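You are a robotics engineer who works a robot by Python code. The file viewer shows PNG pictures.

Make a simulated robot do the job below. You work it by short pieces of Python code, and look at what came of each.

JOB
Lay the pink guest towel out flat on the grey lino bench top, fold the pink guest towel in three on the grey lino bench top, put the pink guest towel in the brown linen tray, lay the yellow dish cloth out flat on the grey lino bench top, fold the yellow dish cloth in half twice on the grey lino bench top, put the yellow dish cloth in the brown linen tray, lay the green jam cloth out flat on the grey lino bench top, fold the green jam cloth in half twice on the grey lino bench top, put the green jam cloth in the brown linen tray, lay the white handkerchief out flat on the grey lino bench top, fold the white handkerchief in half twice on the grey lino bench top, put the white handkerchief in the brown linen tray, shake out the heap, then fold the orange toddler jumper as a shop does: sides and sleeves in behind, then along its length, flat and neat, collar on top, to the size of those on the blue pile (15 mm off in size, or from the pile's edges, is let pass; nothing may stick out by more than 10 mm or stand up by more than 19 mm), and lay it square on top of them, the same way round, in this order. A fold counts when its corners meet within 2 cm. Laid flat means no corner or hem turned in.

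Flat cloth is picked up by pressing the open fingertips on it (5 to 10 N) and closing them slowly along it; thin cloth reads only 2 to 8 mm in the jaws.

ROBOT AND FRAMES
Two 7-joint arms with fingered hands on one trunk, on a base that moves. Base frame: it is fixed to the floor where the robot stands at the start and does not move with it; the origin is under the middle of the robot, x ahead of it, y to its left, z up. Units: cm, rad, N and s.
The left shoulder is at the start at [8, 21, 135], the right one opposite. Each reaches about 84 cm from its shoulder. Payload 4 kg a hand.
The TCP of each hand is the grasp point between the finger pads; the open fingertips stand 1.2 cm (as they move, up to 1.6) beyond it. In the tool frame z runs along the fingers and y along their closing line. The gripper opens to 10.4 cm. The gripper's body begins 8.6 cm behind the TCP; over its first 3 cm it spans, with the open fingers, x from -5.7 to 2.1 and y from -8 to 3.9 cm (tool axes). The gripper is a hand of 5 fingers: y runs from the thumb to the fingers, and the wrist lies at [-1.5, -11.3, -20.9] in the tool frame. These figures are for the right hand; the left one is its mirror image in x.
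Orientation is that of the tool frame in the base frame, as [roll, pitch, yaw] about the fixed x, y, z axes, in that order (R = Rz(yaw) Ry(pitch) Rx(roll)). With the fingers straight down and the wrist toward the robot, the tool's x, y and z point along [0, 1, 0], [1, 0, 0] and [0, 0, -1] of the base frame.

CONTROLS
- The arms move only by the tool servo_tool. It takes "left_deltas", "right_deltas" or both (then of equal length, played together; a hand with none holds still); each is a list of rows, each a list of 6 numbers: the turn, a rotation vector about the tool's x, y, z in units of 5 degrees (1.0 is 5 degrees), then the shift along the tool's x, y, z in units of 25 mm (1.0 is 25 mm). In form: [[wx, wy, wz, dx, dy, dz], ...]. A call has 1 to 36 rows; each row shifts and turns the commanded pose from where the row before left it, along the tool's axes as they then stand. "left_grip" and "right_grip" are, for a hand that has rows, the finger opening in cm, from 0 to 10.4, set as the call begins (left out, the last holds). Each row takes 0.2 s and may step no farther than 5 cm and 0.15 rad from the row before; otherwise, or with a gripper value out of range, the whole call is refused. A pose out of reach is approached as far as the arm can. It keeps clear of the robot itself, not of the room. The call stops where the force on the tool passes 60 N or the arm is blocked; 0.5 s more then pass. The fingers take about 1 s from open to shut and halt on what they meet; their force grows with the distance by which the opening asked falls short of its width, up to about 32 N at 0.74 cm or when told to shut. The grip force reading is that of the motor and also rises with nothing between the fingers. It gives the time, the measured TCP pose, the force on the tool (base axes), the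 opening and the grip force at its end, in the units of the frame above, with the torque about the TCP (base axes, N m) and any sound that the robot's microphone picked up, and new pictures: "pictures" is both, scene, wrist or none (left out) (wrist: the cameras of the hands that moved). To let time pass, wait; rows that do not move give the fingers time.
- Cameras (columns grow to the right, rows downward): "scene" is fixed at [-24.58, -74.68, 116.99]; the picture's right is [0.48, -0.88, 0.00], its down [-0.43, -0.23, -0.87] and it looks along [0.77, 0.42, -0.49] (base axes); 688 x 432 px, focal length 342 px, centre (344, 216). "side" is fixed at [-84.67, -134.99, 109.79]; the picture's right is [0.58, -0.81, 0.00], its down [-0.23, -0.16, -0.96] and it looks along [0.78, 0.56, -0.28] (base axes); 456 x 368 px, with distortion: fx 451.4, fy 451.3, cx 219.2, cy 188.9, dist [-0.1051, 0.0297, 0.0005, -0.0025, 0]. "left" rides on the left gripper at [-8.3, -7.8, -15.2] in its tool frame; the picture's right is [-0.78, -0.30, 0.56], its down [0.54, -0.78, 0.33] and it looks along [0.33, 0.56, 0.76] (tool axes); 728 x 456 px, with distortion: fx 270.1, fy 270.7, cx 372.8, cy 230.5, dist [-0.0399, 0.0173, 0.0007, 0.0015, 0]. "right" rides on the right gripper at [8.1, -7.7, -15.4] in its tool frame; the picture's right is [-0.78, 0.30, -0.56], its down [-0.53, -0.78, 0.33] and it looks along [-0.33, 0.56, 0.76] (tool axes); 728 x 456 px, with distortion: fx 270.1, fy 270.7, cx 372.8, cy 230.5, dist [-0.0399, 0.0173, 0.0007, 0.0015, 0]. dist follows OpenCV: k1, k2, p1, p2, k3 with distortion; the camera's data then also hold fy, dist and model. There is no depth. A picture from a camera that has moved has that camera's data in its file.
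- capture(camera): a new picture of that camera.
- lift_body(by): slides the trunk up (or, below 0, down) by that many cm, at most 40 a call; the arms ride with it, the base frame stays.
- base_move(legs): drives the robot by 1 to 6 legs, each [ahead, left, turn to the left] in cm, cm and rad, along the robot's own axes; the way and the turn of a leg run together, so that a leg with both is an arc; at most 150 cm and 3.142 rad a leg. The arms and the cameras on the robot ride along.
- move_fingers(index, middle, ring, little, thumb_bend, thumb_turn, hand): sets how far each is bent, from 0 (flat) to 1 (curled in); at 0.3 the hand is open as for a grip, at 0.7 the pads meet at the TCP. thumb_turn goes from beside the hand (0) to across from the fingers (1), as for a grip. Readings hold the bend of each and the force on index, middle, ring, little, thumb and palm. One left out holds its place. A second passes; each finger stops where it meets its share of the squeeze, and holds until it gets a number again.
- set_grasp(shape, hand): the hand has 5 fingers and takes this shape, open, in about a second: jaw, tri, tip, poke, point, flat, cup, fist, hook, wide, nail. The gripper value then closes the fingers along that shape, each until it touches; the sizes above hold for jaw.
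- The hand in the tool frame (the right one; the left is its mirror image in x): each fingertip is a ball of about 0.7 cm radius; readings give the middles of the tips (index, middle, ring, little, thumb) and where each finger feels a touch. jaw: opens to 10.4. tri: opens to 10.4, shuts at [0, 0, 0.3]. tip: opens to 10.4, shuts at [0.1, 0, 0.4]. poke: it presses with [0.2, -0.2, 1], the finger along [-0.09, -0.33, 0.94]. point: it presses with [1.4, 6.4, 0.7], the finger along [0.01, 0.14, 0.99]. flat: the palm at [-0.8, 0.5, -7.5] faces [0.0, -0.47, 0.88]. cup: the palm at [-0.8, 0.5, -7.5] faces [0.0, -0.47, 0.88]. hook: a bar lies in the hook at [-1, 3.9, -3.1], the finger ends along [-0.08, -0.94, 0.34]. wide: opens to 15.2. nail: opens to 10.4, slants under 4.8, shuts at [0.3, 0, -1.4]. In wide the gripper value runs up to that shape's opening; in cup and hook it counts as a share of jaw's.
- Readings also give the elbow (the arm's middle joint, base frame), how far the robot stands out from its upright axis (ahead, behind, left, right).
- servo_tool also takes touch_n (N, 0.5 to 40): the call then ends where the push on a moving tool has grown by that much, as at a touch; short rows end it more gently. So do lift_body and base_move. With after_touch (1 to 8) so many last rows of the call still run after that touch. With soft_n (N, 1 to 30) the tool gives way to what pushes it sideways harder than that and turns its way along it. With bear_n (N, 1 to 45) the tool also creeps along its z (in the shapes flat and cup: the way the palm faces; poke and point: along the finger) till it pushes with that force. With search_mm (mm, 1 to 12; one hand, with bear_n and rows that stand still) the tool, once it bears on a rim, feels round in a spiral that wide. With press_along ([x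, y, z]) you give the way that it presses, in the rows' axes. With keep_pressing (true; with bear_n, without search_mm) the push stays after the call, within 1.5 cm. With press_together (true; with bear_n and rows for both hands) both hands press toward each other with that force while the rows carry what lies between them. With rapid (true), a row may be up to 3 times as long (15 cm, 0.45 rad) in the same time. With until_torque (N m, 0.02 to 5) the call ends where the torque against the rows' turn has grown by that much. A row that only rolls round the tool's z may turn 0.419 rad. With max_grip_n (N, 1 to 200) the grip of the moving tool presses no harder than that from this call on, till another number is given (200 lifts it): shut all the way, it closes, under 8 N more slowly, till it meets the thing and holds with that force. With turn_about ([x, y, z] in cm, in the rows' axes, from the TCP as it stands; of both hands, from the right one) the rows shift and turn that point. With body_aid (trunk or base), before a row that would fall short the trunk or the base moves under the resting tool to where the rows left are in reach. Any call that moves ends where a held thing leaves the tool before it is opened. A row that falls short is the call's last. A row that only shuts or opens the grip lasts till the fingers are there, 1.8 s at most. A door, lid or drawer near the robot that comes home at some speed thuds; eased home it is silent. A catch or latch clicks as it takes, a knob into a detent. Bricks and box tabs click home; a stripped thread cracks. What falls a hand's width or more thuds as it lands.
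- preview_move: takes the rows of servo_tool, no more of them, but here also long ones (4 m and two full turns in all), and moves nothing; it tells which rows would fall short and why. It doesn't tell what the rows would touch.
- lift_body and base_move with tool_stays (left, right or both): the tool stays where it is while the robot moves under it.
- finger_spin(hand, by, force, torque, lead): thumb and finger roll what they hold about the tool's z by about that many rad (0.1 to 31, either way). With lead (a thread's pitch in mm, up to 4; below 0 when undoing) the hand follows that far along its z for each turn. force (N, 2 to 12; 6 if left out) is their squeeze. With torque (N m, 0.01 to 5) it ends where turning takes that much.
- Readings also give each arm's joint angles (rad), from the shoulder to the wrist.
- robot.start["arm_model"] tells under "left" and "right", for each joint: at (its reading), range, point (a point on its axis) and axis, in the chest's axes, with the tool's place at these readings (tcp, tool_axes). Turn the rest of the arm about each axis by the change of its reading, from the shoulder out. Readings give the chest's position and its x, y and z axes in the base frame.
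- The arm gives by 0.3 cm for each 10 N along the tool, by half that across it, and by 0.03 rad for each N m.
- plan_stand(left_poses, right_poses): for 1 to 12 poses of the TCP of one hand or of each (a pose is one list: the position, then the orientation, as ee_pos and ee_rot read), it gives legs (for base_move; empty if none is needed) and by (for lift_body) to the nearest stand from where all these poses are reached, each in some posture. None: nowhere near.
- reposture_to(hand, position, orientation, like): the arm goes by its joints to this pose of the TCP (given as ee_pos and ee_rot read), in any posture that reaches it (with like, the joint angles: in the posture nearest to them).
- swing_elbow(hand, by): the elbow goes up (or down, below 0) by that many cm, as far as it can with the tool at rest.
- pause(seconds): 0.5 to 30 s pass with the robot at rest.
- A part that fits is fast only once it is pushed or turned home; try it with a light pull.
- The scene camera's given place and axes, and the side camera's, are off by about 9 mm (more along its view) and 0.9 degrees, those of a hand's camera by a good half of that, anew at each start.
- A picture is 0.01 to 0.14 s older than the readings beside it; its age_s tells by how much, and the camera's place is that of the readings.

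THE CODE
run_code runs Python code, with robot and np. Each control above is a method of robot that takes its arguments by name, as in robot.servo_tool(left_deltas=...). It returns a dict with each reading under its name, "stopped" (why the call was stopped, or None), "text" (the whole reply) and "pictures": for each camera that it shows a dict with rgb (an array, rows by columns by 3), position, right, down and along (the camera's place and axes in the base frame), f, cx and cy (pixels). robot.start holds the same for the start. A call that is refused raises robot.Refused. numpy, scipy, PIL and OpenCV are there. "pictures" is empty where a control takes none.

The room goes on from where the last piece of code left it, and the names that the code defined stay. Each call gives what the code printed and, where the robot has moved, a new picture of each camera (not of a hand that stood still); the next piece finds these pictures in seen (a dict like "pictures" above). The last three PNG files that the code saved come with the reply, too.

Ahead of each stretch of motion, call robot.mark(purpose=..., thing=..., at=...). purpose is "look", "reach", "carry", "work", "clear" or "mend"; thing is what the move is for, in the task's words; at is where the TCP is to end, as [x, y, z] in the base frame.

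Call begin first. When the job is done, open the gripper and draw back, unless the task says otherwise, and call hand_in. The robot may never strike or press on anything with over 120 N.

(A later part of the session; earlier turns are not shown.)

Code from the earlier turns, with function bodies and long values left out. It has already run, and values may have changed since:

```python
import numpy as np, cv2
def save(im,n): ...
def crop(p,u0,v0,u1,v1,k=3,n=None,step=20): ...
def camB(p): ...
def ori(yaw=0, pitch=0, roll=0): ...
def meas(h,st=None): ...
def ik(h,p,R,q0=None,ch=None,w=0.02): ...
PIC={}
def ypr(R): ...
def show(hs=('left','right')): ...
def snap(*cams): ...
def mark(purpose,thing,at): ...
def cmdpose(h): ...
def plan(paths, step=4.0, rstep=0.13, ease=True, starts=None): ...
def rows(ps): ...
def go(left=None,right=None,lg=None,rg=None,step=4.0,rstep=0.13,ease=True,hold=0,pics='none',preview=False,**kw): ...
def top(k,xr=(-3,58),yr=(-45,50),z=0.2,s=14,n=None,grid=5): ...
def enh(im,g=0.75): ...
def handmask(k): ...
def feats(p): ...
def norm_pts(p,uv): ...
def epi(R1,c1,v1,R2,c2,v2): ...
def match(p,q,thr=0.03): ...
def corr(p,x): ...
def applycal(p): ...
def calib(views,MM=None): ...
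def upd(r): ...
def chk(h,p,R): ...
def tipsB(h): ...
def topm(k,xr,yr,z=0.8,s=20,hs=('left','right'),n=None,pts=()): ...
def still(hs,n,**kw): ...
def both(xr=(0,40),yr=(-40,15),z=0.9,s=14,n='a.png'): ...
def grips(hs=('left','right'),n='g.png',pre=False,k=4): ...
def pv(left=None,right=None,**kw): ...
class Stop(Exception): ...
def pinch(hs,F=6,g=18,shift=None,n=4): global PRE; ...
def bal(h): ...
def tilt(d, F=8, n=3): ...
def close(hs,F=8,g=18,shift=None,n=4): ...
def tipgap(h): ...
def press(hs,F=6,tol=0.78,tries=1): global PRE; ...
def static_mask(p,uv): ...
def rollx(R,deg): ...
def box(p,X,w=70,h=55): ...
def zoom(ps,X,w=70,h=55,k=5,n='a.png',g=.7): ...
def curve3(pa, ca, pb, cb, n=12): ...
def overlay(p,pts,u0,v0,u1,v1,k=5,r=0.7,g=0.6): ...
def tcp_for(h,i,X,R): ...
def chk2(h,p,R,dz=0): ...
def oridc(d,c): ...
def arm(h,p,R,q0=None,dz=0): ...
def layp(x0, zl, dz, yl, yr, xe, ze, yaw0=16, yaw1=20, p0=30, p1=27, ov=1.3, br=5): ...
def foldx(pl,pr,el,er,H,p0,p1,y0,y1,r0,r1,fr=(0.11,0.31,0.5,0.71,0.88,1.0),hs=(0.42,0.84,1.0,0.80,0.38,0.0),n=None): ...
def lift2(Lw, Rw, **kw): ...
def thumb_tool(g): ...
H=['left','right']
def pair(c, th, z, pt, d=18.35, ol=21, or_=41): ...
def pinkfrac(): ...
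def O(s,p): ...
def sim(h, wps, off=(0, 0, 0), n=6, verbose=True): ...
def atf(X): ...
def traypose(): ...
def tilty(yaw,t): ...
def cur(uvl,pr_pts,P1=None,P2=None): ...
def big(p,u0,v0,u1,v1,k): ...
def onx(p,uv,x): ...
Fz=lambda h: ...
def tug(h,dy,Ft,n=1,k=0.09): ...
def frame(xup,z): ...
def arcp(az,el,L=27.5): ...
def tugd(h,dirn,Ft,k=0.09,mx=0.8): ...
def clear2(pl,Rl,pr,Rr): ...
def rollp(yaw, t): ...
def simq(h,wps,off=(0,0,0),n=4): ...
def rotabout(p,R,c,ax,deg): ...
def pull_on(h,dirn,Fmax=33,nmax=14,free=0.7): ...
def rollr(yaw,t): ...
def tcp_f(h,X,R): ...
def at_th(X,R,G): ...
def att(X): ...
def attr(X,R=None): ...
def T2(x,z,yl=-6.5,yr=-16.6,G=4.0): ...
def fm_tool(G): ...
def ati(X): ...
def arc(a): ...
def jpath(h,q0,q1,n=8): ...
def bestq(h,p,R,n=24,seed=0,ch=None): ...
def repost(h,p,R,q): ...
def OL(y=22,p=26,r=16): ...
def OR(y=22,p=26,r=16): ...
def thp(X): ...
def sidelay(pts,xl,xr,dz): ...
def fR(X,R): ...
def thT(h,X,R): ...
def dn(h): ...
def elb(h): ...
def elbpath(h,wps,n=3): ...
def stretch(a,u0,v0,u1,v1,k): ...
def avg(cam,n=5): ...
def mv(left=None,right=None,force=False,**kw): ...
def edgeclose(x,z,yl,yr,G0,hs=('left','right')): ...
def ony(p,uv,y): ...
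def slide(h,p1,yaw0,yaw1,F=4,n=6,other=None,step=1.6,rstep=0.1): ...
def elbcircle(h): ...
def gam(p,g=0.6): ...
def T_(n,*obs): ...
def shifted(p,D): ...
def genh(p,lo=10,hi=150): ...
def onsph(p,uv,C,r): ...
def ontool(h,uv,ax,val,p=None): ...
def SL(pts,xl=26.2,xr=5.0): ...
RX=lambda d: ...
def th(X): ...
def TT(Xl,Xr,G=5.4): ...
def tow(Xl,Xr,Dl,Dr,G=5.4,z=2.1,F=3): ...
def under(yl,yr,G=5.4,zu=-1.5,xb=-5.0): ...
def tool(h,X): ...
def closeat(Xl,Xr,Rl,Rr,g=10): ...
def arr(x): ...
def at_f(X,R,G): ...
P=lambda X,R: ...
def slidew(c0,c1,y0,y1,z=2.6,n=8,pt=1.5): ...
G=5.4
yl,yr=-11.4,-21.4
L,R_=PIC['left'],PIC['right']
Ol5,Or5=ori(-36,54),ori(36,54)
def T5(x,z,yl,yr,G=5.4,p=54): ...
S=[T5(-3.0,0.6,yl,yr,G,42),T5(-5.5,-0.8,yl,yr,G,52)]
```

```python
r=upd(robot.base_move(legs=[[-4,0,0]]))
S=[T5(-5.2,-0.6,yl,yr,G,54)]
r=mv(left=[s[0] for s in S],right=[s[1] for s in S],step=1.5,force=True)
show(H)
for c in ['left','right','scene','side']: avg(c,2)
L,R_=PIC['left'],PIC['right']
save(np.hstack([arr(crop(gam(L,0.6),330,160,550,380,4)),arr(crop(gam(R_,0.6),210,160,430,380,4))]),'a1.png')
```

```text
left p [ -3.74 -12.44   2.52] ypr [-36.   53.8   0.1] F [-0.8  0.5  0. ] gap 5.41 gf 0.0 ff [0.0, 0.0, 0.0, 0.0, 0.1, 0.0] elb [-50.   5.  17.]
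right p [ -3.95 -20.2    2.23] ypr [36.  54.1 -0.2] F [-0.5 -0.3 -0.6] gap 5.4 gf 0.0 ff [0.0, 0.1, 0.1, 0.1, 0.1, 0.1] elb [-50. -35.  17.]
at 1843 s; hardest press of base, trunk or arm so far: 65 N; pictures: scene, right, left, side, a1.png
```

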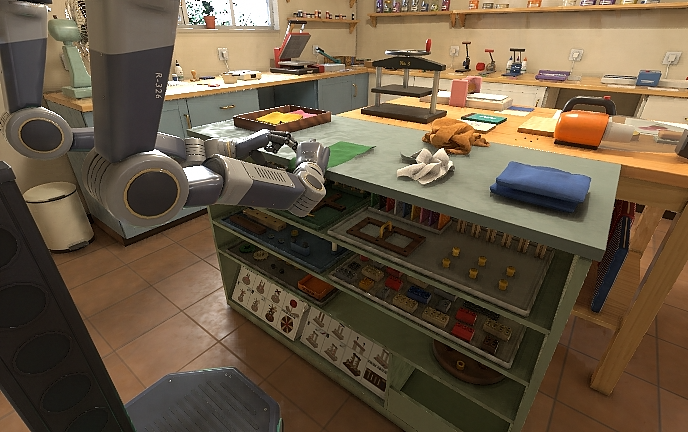

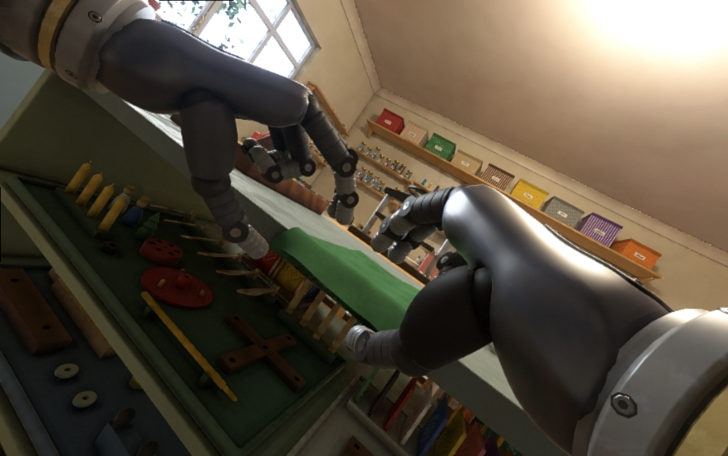

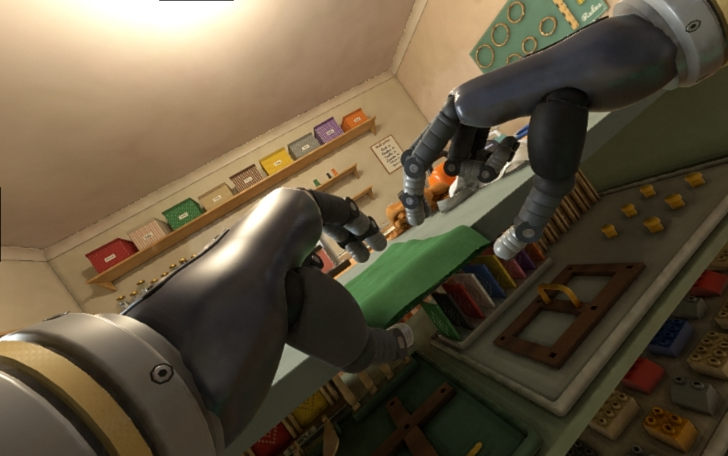

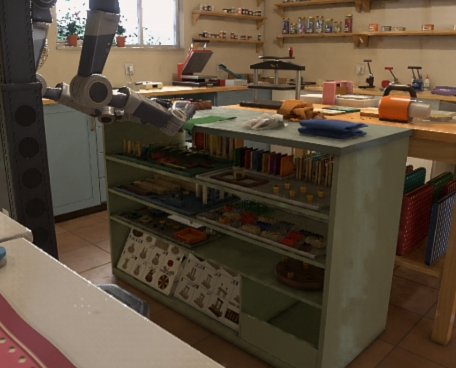

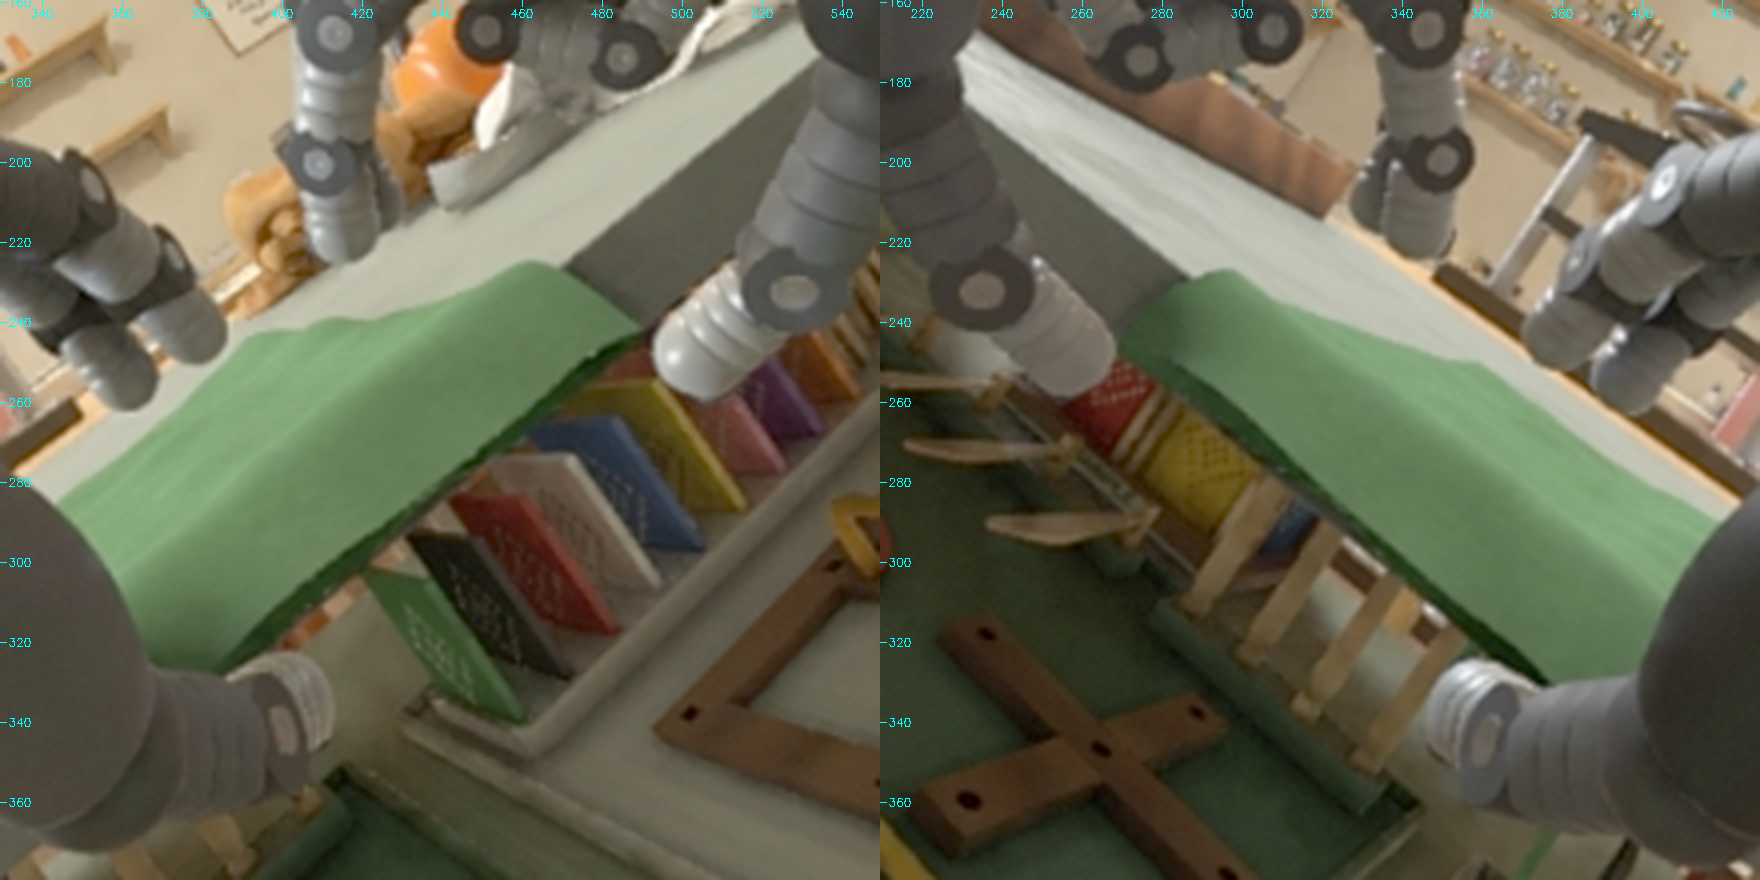

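```python
for y in (-22.5,-23.0): print(ony(L,(489,242),y).round(1), ony(L,(461,225),y).round(1))
for y in (-9.8,-10.3): print(ony(R_,(269,241),y).round(1), ony(R_,(296,227),y).round(1))
print(curve3(L,[(390,326),(425,293),(460,264),(478,247)],R_,[(269,242),(281,251),(320,285),(374,328)],5).round(1))
```

```text
[ -2.5 -22.5  -0.7] [ -0.5 -22.5   1.5]
[ -1.8 -23.   -0.9] [  0.3 -23.    1.4]
[-1.8 -9.8 -0.7] [ 0.7 -9.8  1.3]
[ -2.5 -10.3  -0.5] [ -0.2 -10.3   1.4]
[[ -2.4 -11.5  -0.6]
 [  3.7 -15.3  -2.5]
 [  4.6 -18.7  -2.7]
 [  2.  -20.9  -1.9]
 [ -2.6 -21.3  -0.5]]
at 1843 s; hardest press of base, trunk or arm so far: 65 N; pictures: none, as the robot has not moved
```

```python
mark('reach','green jam cloth',(0.5,-16.4,3))
G=6.0
S=[T5(-4.6,-3.0,yl,yr,G),T5(-1.3,-3.0,yl,yr,G),T5(-1.3,-1.2,yl,yr,G),T5(-1.4,0.4,yl,yr,G)]
r=mv(left=[s[0] for s in S],right=[s[1] for s in S],lg=G,rg=G,step=0.9,force=True)
show(H); print(tipsB('left')[4].round(1),tipsB('right')[4].round(1))
for c in ['left','right']: avg(c,2)
L,R_=PIC['left'],PIC['right']
save(np.hstack([arr(crop(gam(L,0.6),330,160,550,380,4)),arr(crop(gam(R_,0.6),210,160,430,380,4))]),'a1.png')
```

```text
left p [  0.19 -12.43   3.49] ypr [-36.   53.9   0. ] F [ 0.3 -0.9 -0.2] gap 5.9 gf 0.0 ff [0.0, 0.1, 0.1, 0.0, 0.1, 0.0] elb [-47.   5.  16.]
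right p [  0.15 -20.49   3.83] ypr [36.  54.  -0.1] F [-0.7 -0.2  0.8] gap 5.91 gf 0.0 ff [0.0, 0.0, 0.1, 0.1, 0.0, 0.0] elb [-47. -38.  16.]
[ -1.4 -11.2   0.3] [ -1.5 -21.7   0.5]
at 1846 s; hardest press of base, trunk or arm so far: 65 N; pictures: scene, right, left, side, a1.png
```

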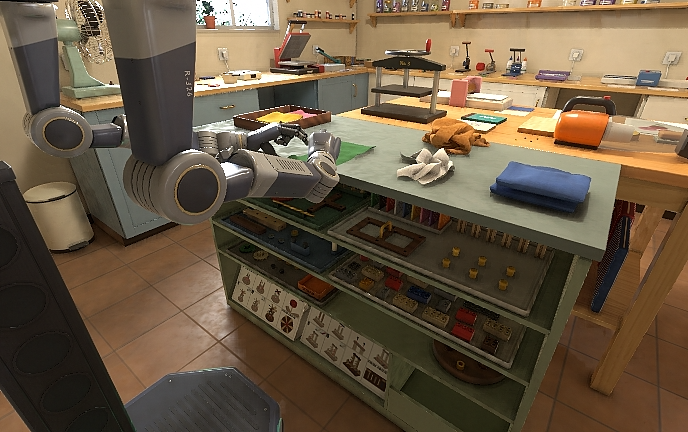

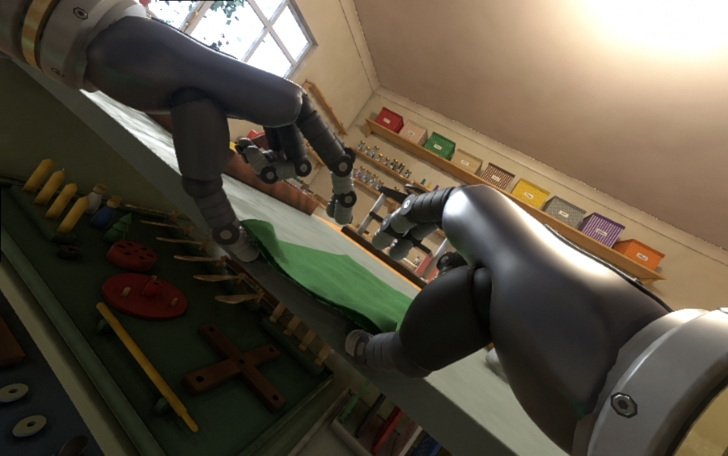

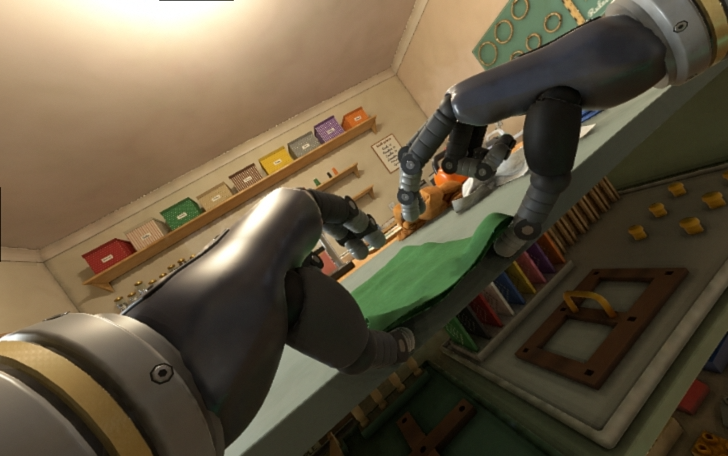

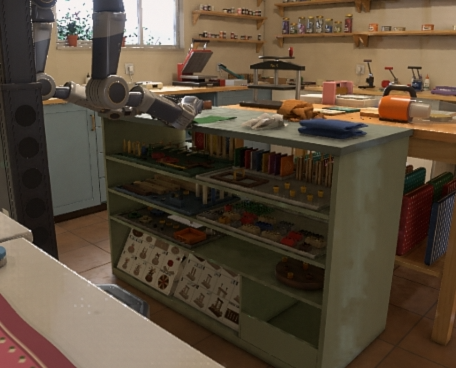

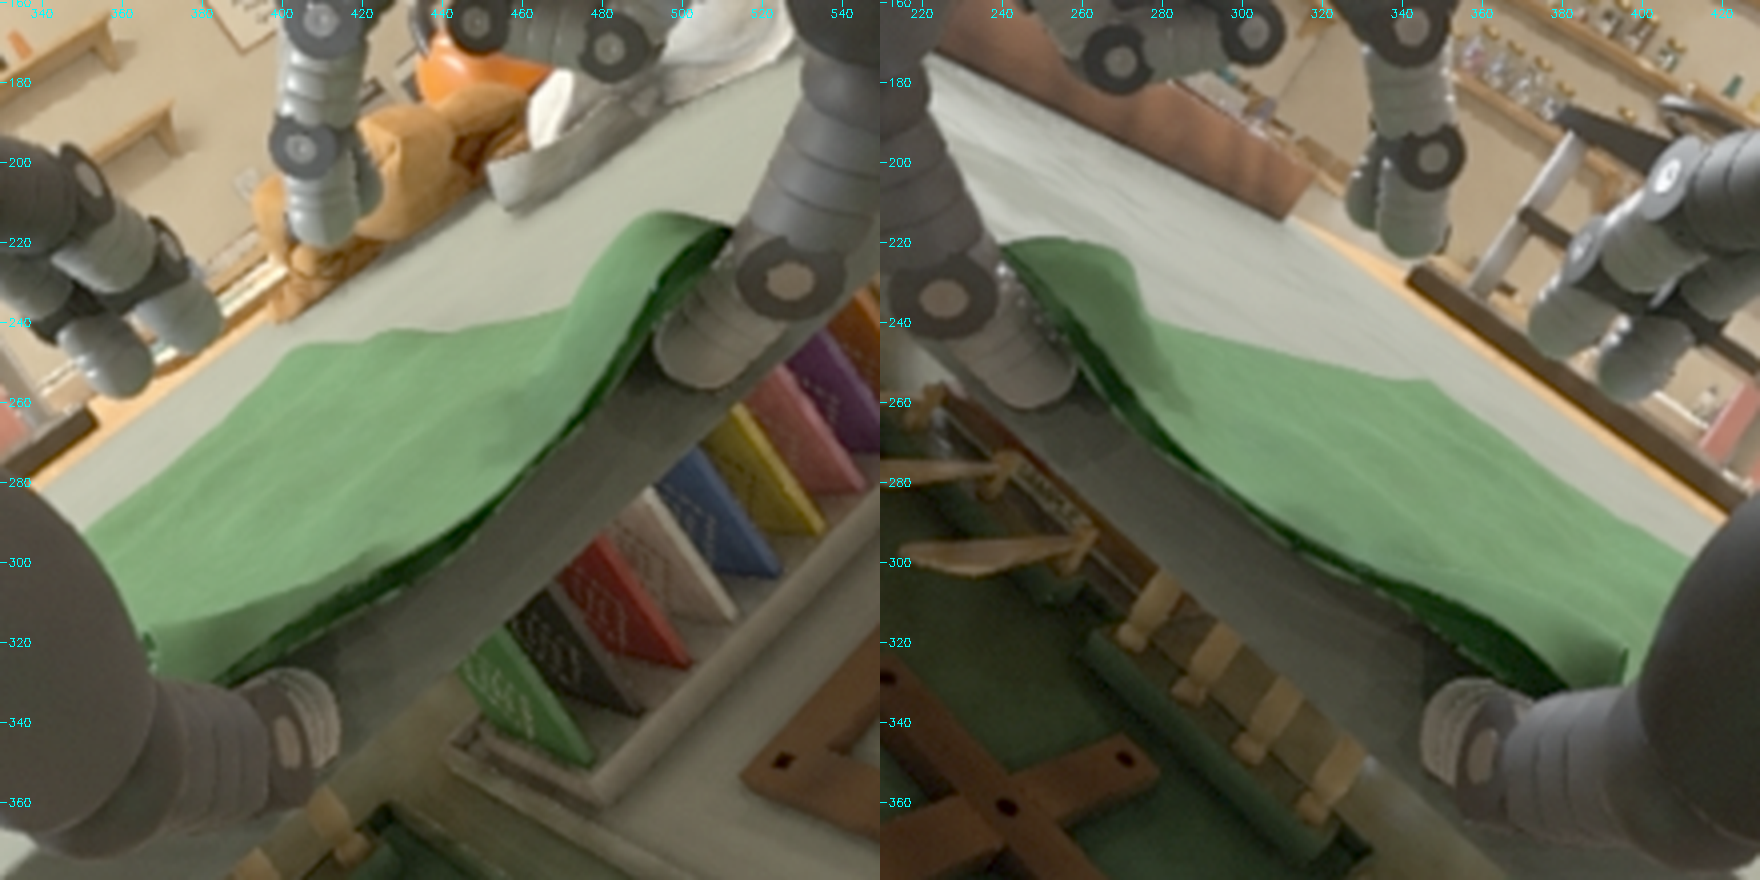

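```python
r=closeat((-1.2,-11.35,1.3),(-1.2,-21.5,1.3),Ol5,Or5,g=10)
r=still(H,2)
show(H); print(tipgap('left'),tipgap('right'))
for c in ['left','right']: avg(c,2)
L,R_=PIC['left'],PIC['right']
save(np.hstack([arr(crop(gam(L,0.6),330,160,550,380,4)),arr(crop(gam(R_,0.6),210,160,430,380,4))]),'a1.png')
```

```text
left p [ -1.15 -11.49   2.22] ypr [-35.8  54.7  -0.2] F [-0.3 -0.1  2.6] gap 0.03 gf 9.5 ff [0.0, 0.0, 0.0, 0.0, 0.1, 0.1] elb [-47.   5.  16.]
right p [ -1.12 -21.15   2.02] ypr [36.5 54.1  0. ] F [-0.7  1.   3.4] gap 0.01 gf 9.3 ff [0.1, 0.0, 0.0, 0.0, 0.0, 0.0] elb [-47. -37.  16.]
[1.23, 1.23] [1.15, 1.19]
at 1850 s; hardest press of base, trunk or arm so far: 65 N; pictures: scene, right, left, side, a1.png
```

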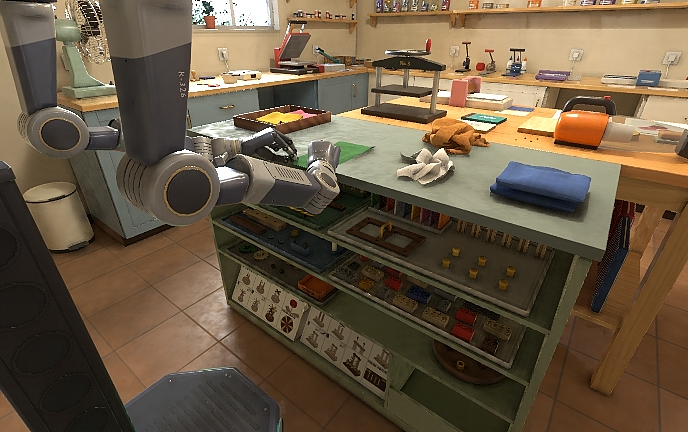

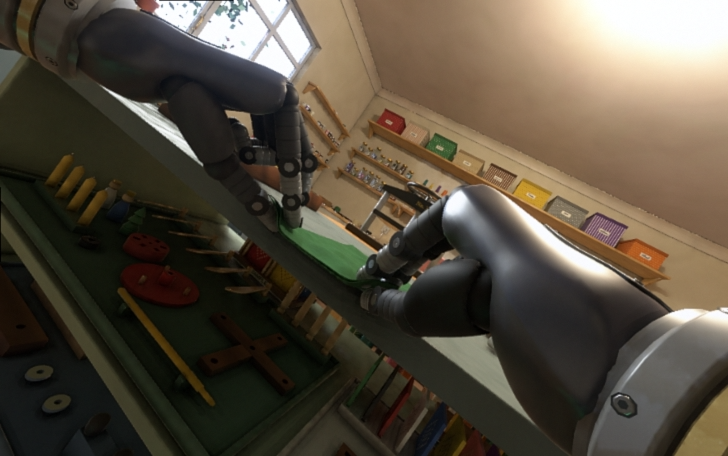

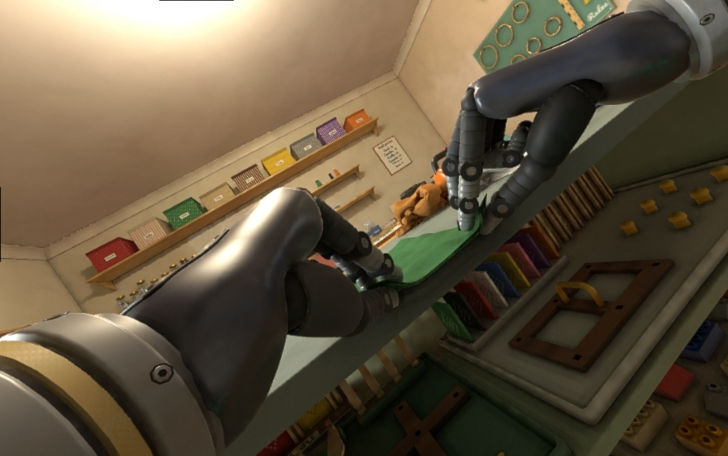

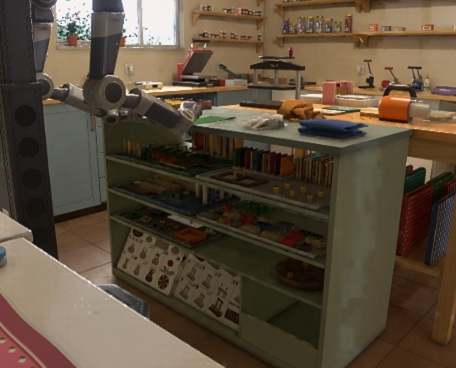

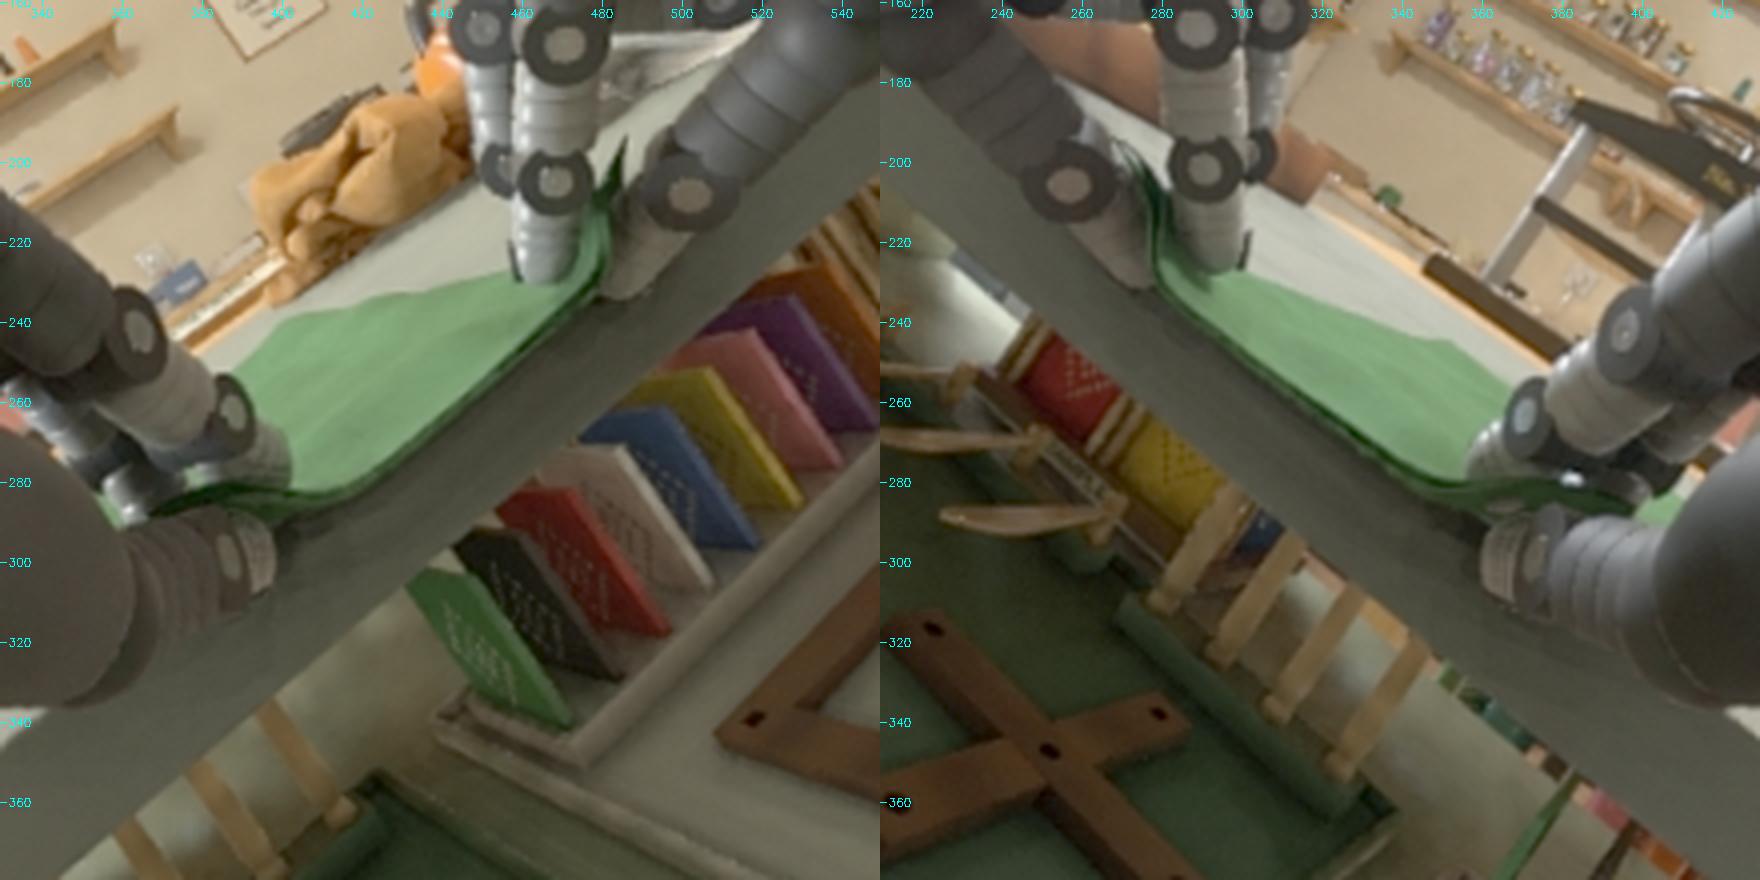

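```python
pl,pr=meas('left')[0],meas('right')[0]
W=foldx(pl,pr,(20.3,-11.5,3.8),(20.3,-21.4,3.8),7,54,12,36,22,0,22)
print(pv(W['left'],W['right']))
mark('work','green jam cloth',(20.3,-16.4,3.8))
r=mv(W['left'][:4],W['right'][:4],step=2.2,force=True)
show(H); print(tipgap('left'),tipgap('right'))
for c in ['left','right']: avg(c,2)
both((-2,30),(-30,-2),z=0.9,s=26,n='a1.png')
```

```text
PREVIEW: left hand would fall short: row 9 (row 9: joint 4 at its end (1 is at the shoulder); short by 0.6 cm and 0.0 rad; the last pose is in reach with the trunk moved by -15.0 cm; with body_aid the robot looks for a place from which the rows are in reach)
right hand would fall short: row 9 (row 9: joint 4 at its end (1 is at the shoulder); short by 0.6 cm and 0.0 rad; the last pose is in reach with the trunk moved by -15.0 cm; with body_aid the robot looks for a place from which the rows are in reach)
False
left p [ 14.08 -11.58   9.04] ypr [-24.6  19.1 -21.8] F [-0.6 -2.5  1. ] gap 0.03 gf 9.4 ff [0.1, 0.0, 0.0, 0.0, 0.0, 0.0] elb [-27.   6.  21.]
right p [ 14.21 -21.3    8.87] ypr [24.3 19.5 22. ] F [0.1 2.6 0. ] gap 0.01 gf 9.5 ff [0.0, 0.1, 0.0, 0.1, 0.1, 0.1] elb [-27. -45.  23.]
[1.19, 1.19] [1.21, 0.87]
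at 1852 s; hardest press of base, trunk or arm so far: 65 N; pictures: scene, right, left, side, a1.png
```

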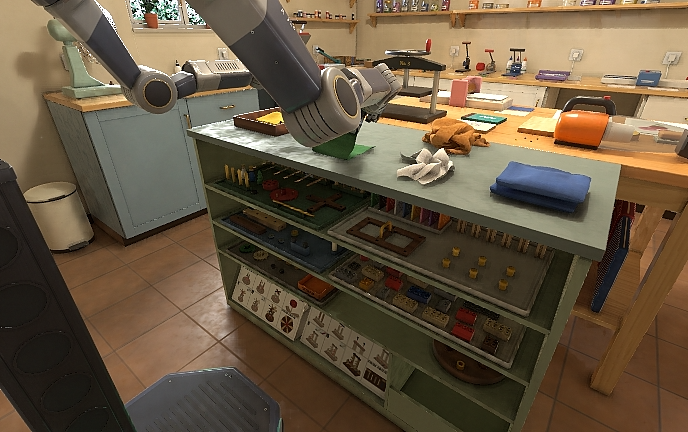

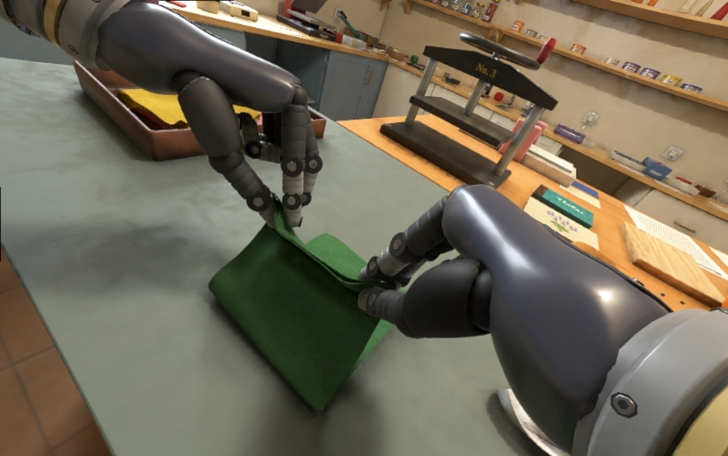

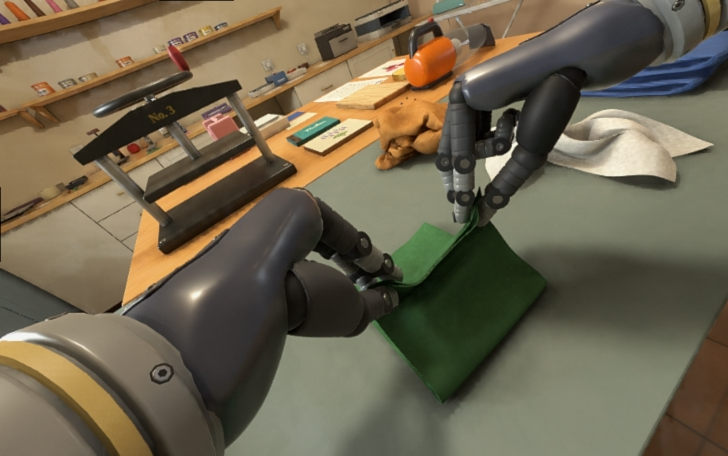

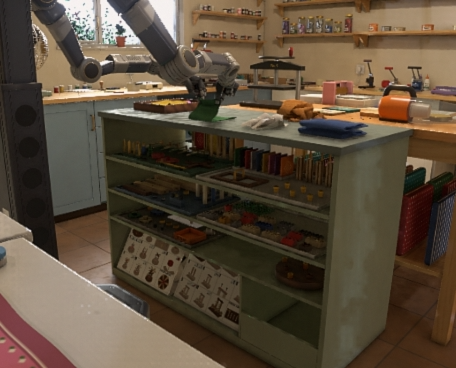

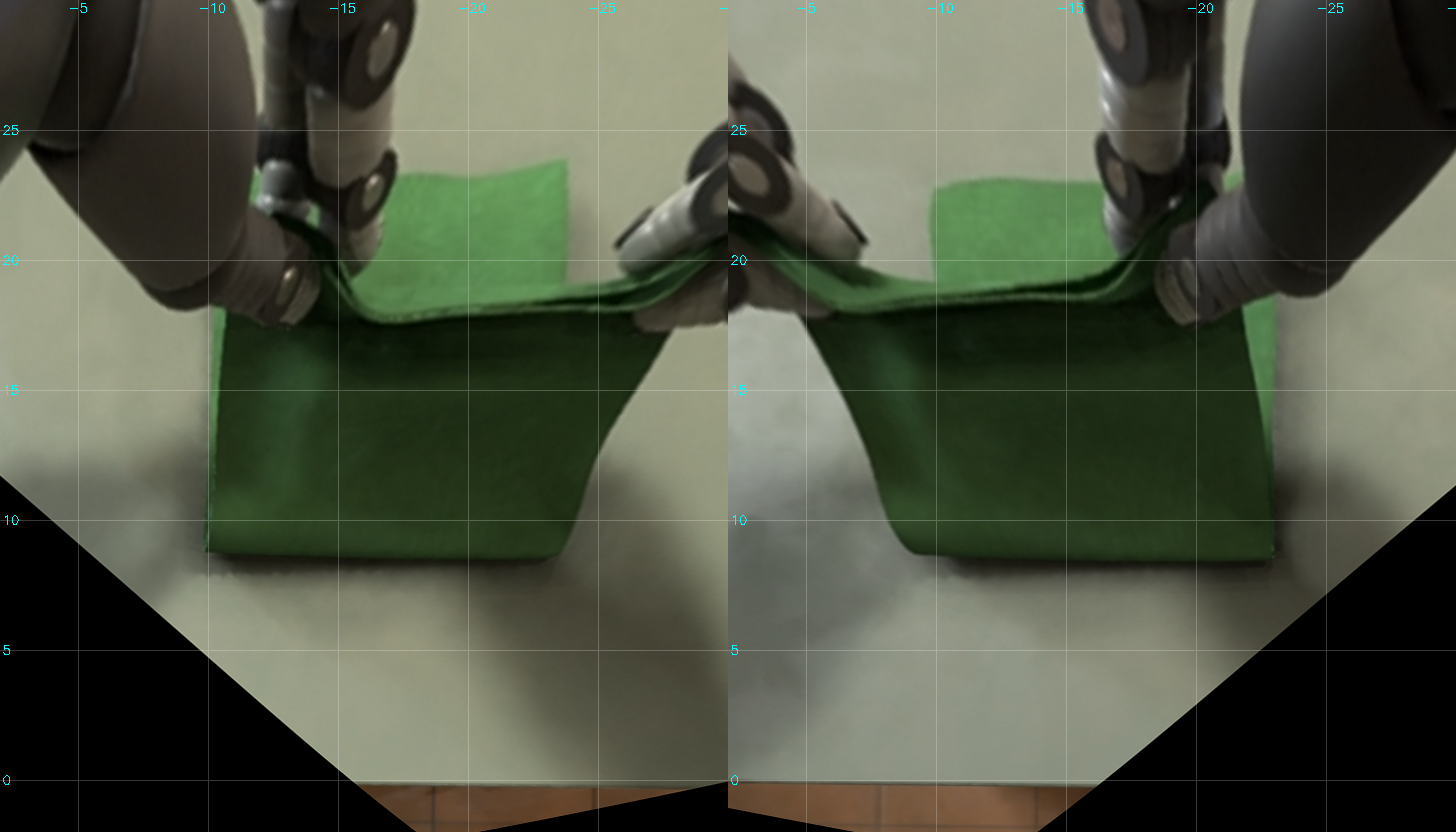

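```python
r=upd(robot.base_move(legs=[[6,0,0]],tool_stays='both'))
Wl=W['left'][5][1]; Wr=W['right'][5][1]
r=mv([((17.6,-11.65,6.8),Wl)],[((17.6,-21.25,6.8),Wr)],step=1.4,force=True)
show(H)
for c in ['left','right']: avg(c,2)
both((2,28),(-30,-2),z=0.9,s=26,n='a1.png')
```

```text
left p [ 17.63 -11.59   6.78] ypr [-22.2  12.1 -22. ] F [ 1.1 -1.4  0.1] gap 0.03 gf 9.9 ff [0.0, 0.1, 0.1, 0.0, 0.0, 0.0] elb [-23.   6.  21.]
right p [ 17.67 -21.13   6.87] ypr [21.8 11.8 22.1] F [-0.3  0.6  0.2] gap 0.01 gf 4.3 ff [0.0, 0.0, 0.1, 0.0, 0.0, 0.0] elb [-21. -45.  23.]
at 1856 s; hardest press of base, trunk or arm so far: 65 N; pictures: scene, right, left, side, a1.png
```

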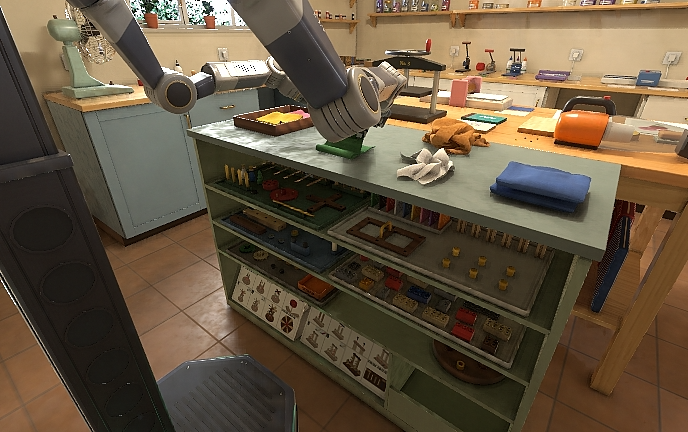

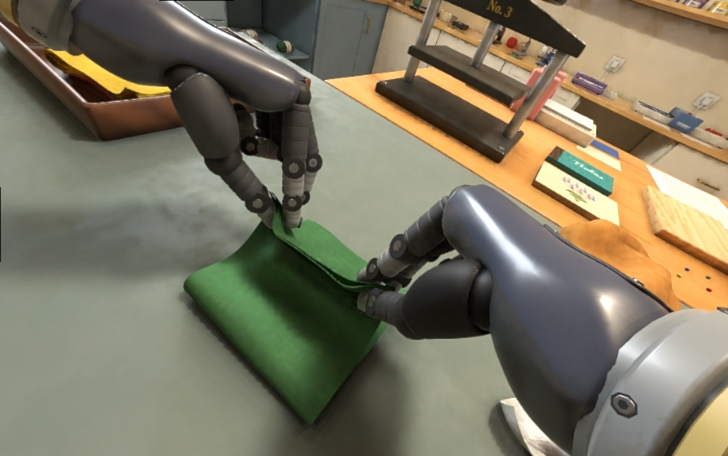

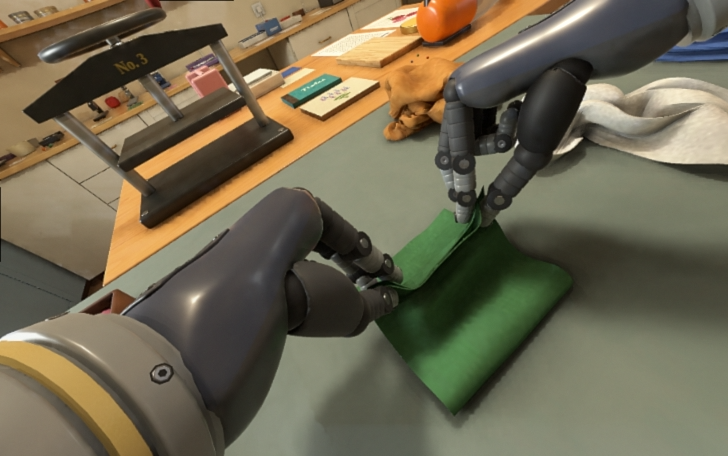

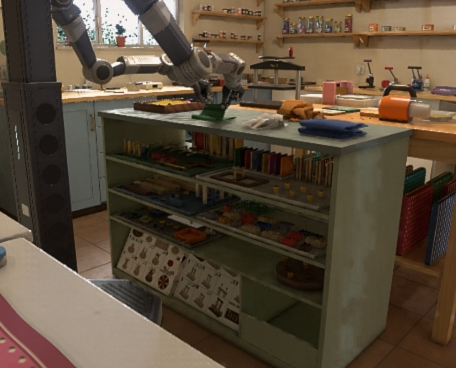

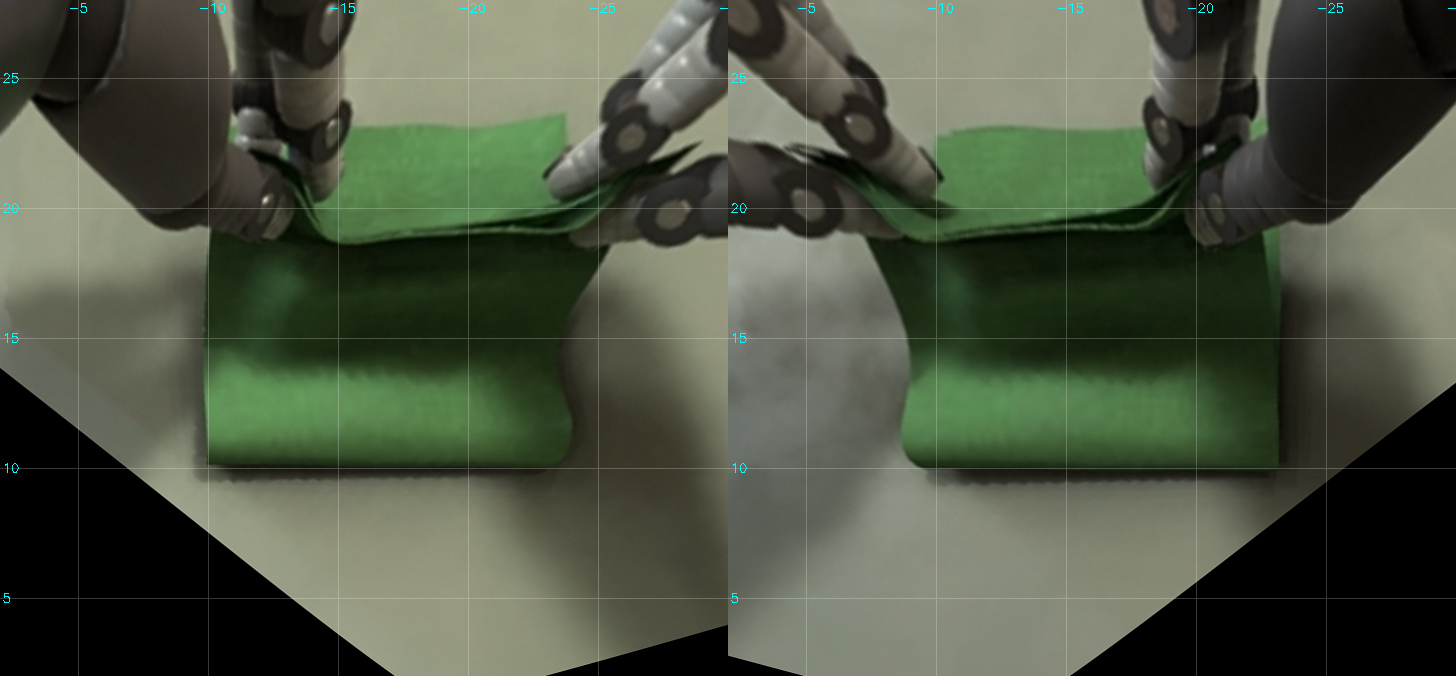

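```python
L,R_=PIC['left'],PIC['right']
save(np.hstack([arr(crop(L,430,170,600,340,5)),arr(crop(R_,170,170,340,340,5))]),'a1.png')
print(tipgap('left'),tipgap('right'))
P=np.array([ony(L,p,-23.1) for p in [(566,292),(572,281),(570,271),(562,266),(540,261),(520,253),(508,240),(497,222),(484,187)]]); print(P.round(1), np.linalg.norm(np.diff(P,axis=0),axis=1).cumsum().round(1))
P=np.array([ony(R_,p,-9.9) for p in [(188,295),(184,287),(186,277),(193,272),(215,265),(238,254),(252,238),(262,222),(271,193)]]); print(P.round(1), np.linalg.norm(np.diff(P,axis=0),axis=1).cumsum().round(1))
```

```text
[1.19, 1.19] [1.16, 0.92]
[[ 10.2 -23.1  -0.5]
 [ 10.1 -23.1   1.3]
 [ 10.5 -23.1   2.3]
 [ 11.1 -23.1   2.4]
 [ 12.6 -23.1   1.6]
 [ 14.3 -23.1   1.3]
 [ 15.5 -23.1   2.1]
 [ 16.7 -23.1   3.7]
 [ 18.  -23.1   7. ]] [ 1.8  2.9  3.5  5.2  7.   8.4 10.4 13.9]
[[10.  -9.9  0.4]
 [10.  -9.9  1.7]
 [10.3 -9.9  2.7]
 [10.9 -9.9  2.8]
 [12.5 -9.9  2.1]
 [14.5 -9.9  1.8]
 [15.9 -9.9  2.8]
 [17.  -9.9  4.1]
 [17.9 -9.9  6.9]] [ 1.2  2.3  2.8  4.6  6.6  8.4 10.1 13. ]
at 1856 s; hardest press of base, trunk or arm so far: 65 N; pictures: a1.png
```

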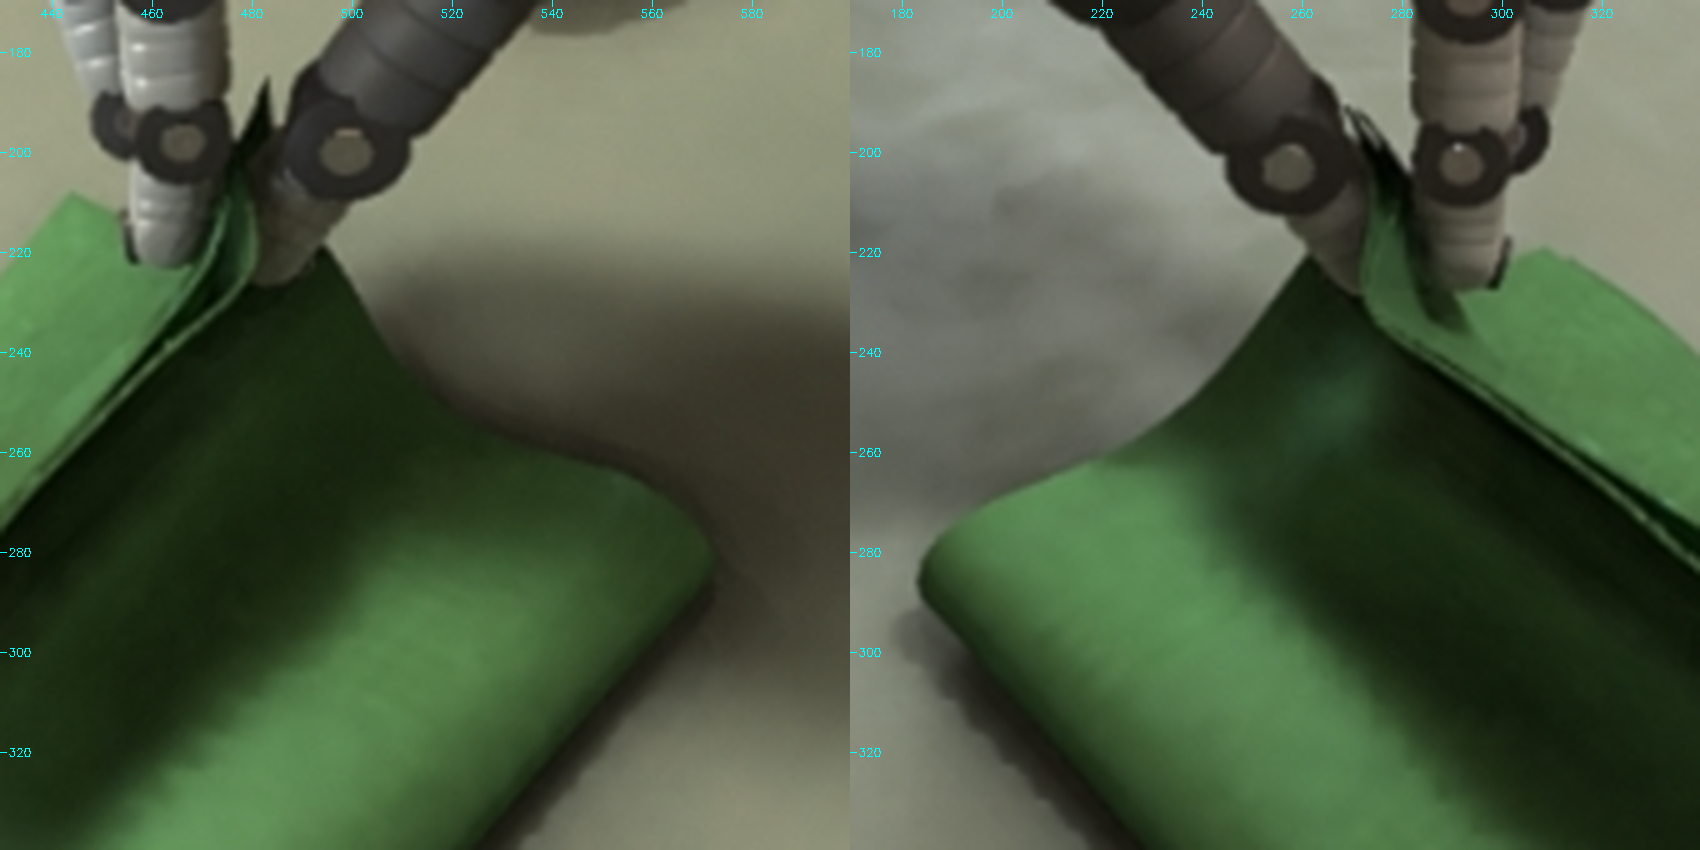

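```python
r=mv([((19.7,-11.6,5.7),Wl),((20.7,-11.6,4.2),Wl)],[((19.7,-21.3,5.7),Wr),((20.7,-21.3,4.2),Wr)],step=1.0,force=True)
show(H)
for c in ['left','right']: avg(c,2)
both((2,28),(-30,-2),z=0.9,s=26,n='a1.png')
L,R_=PIC['left'],PIC['right']
save(np.hstack([arr(crop(L,430,160,630,360,4)),arr(crop(R_,130,160,330,360,4))]),'b1.png')
```

```text
left p [ 20.58 -11.8    4.21] ypr [-22.2  12.1 -22. ] F [ 0.4 -0.9 -0.1] gap 0.03 gf 9.8 ff [0.1, 0.0, 0.0, 0.0, 0.0, 0.0] elb [-20.   5.  23.]
right p [ 20.78 -21.36   4.14] ypr [22.2 12.2 22. ] F [-0.2  1.8  0. ] gap 0.01 gf 4.4 ff [0.0, 0.0, 0.0, 0.0, 0.1, 0.0] elb [-19. -43.  24.]
at 1857 s; hardest press of base, trunk or arm so far: 65 N; pictures: scene, right, left, side, a1.png, b1.png
```

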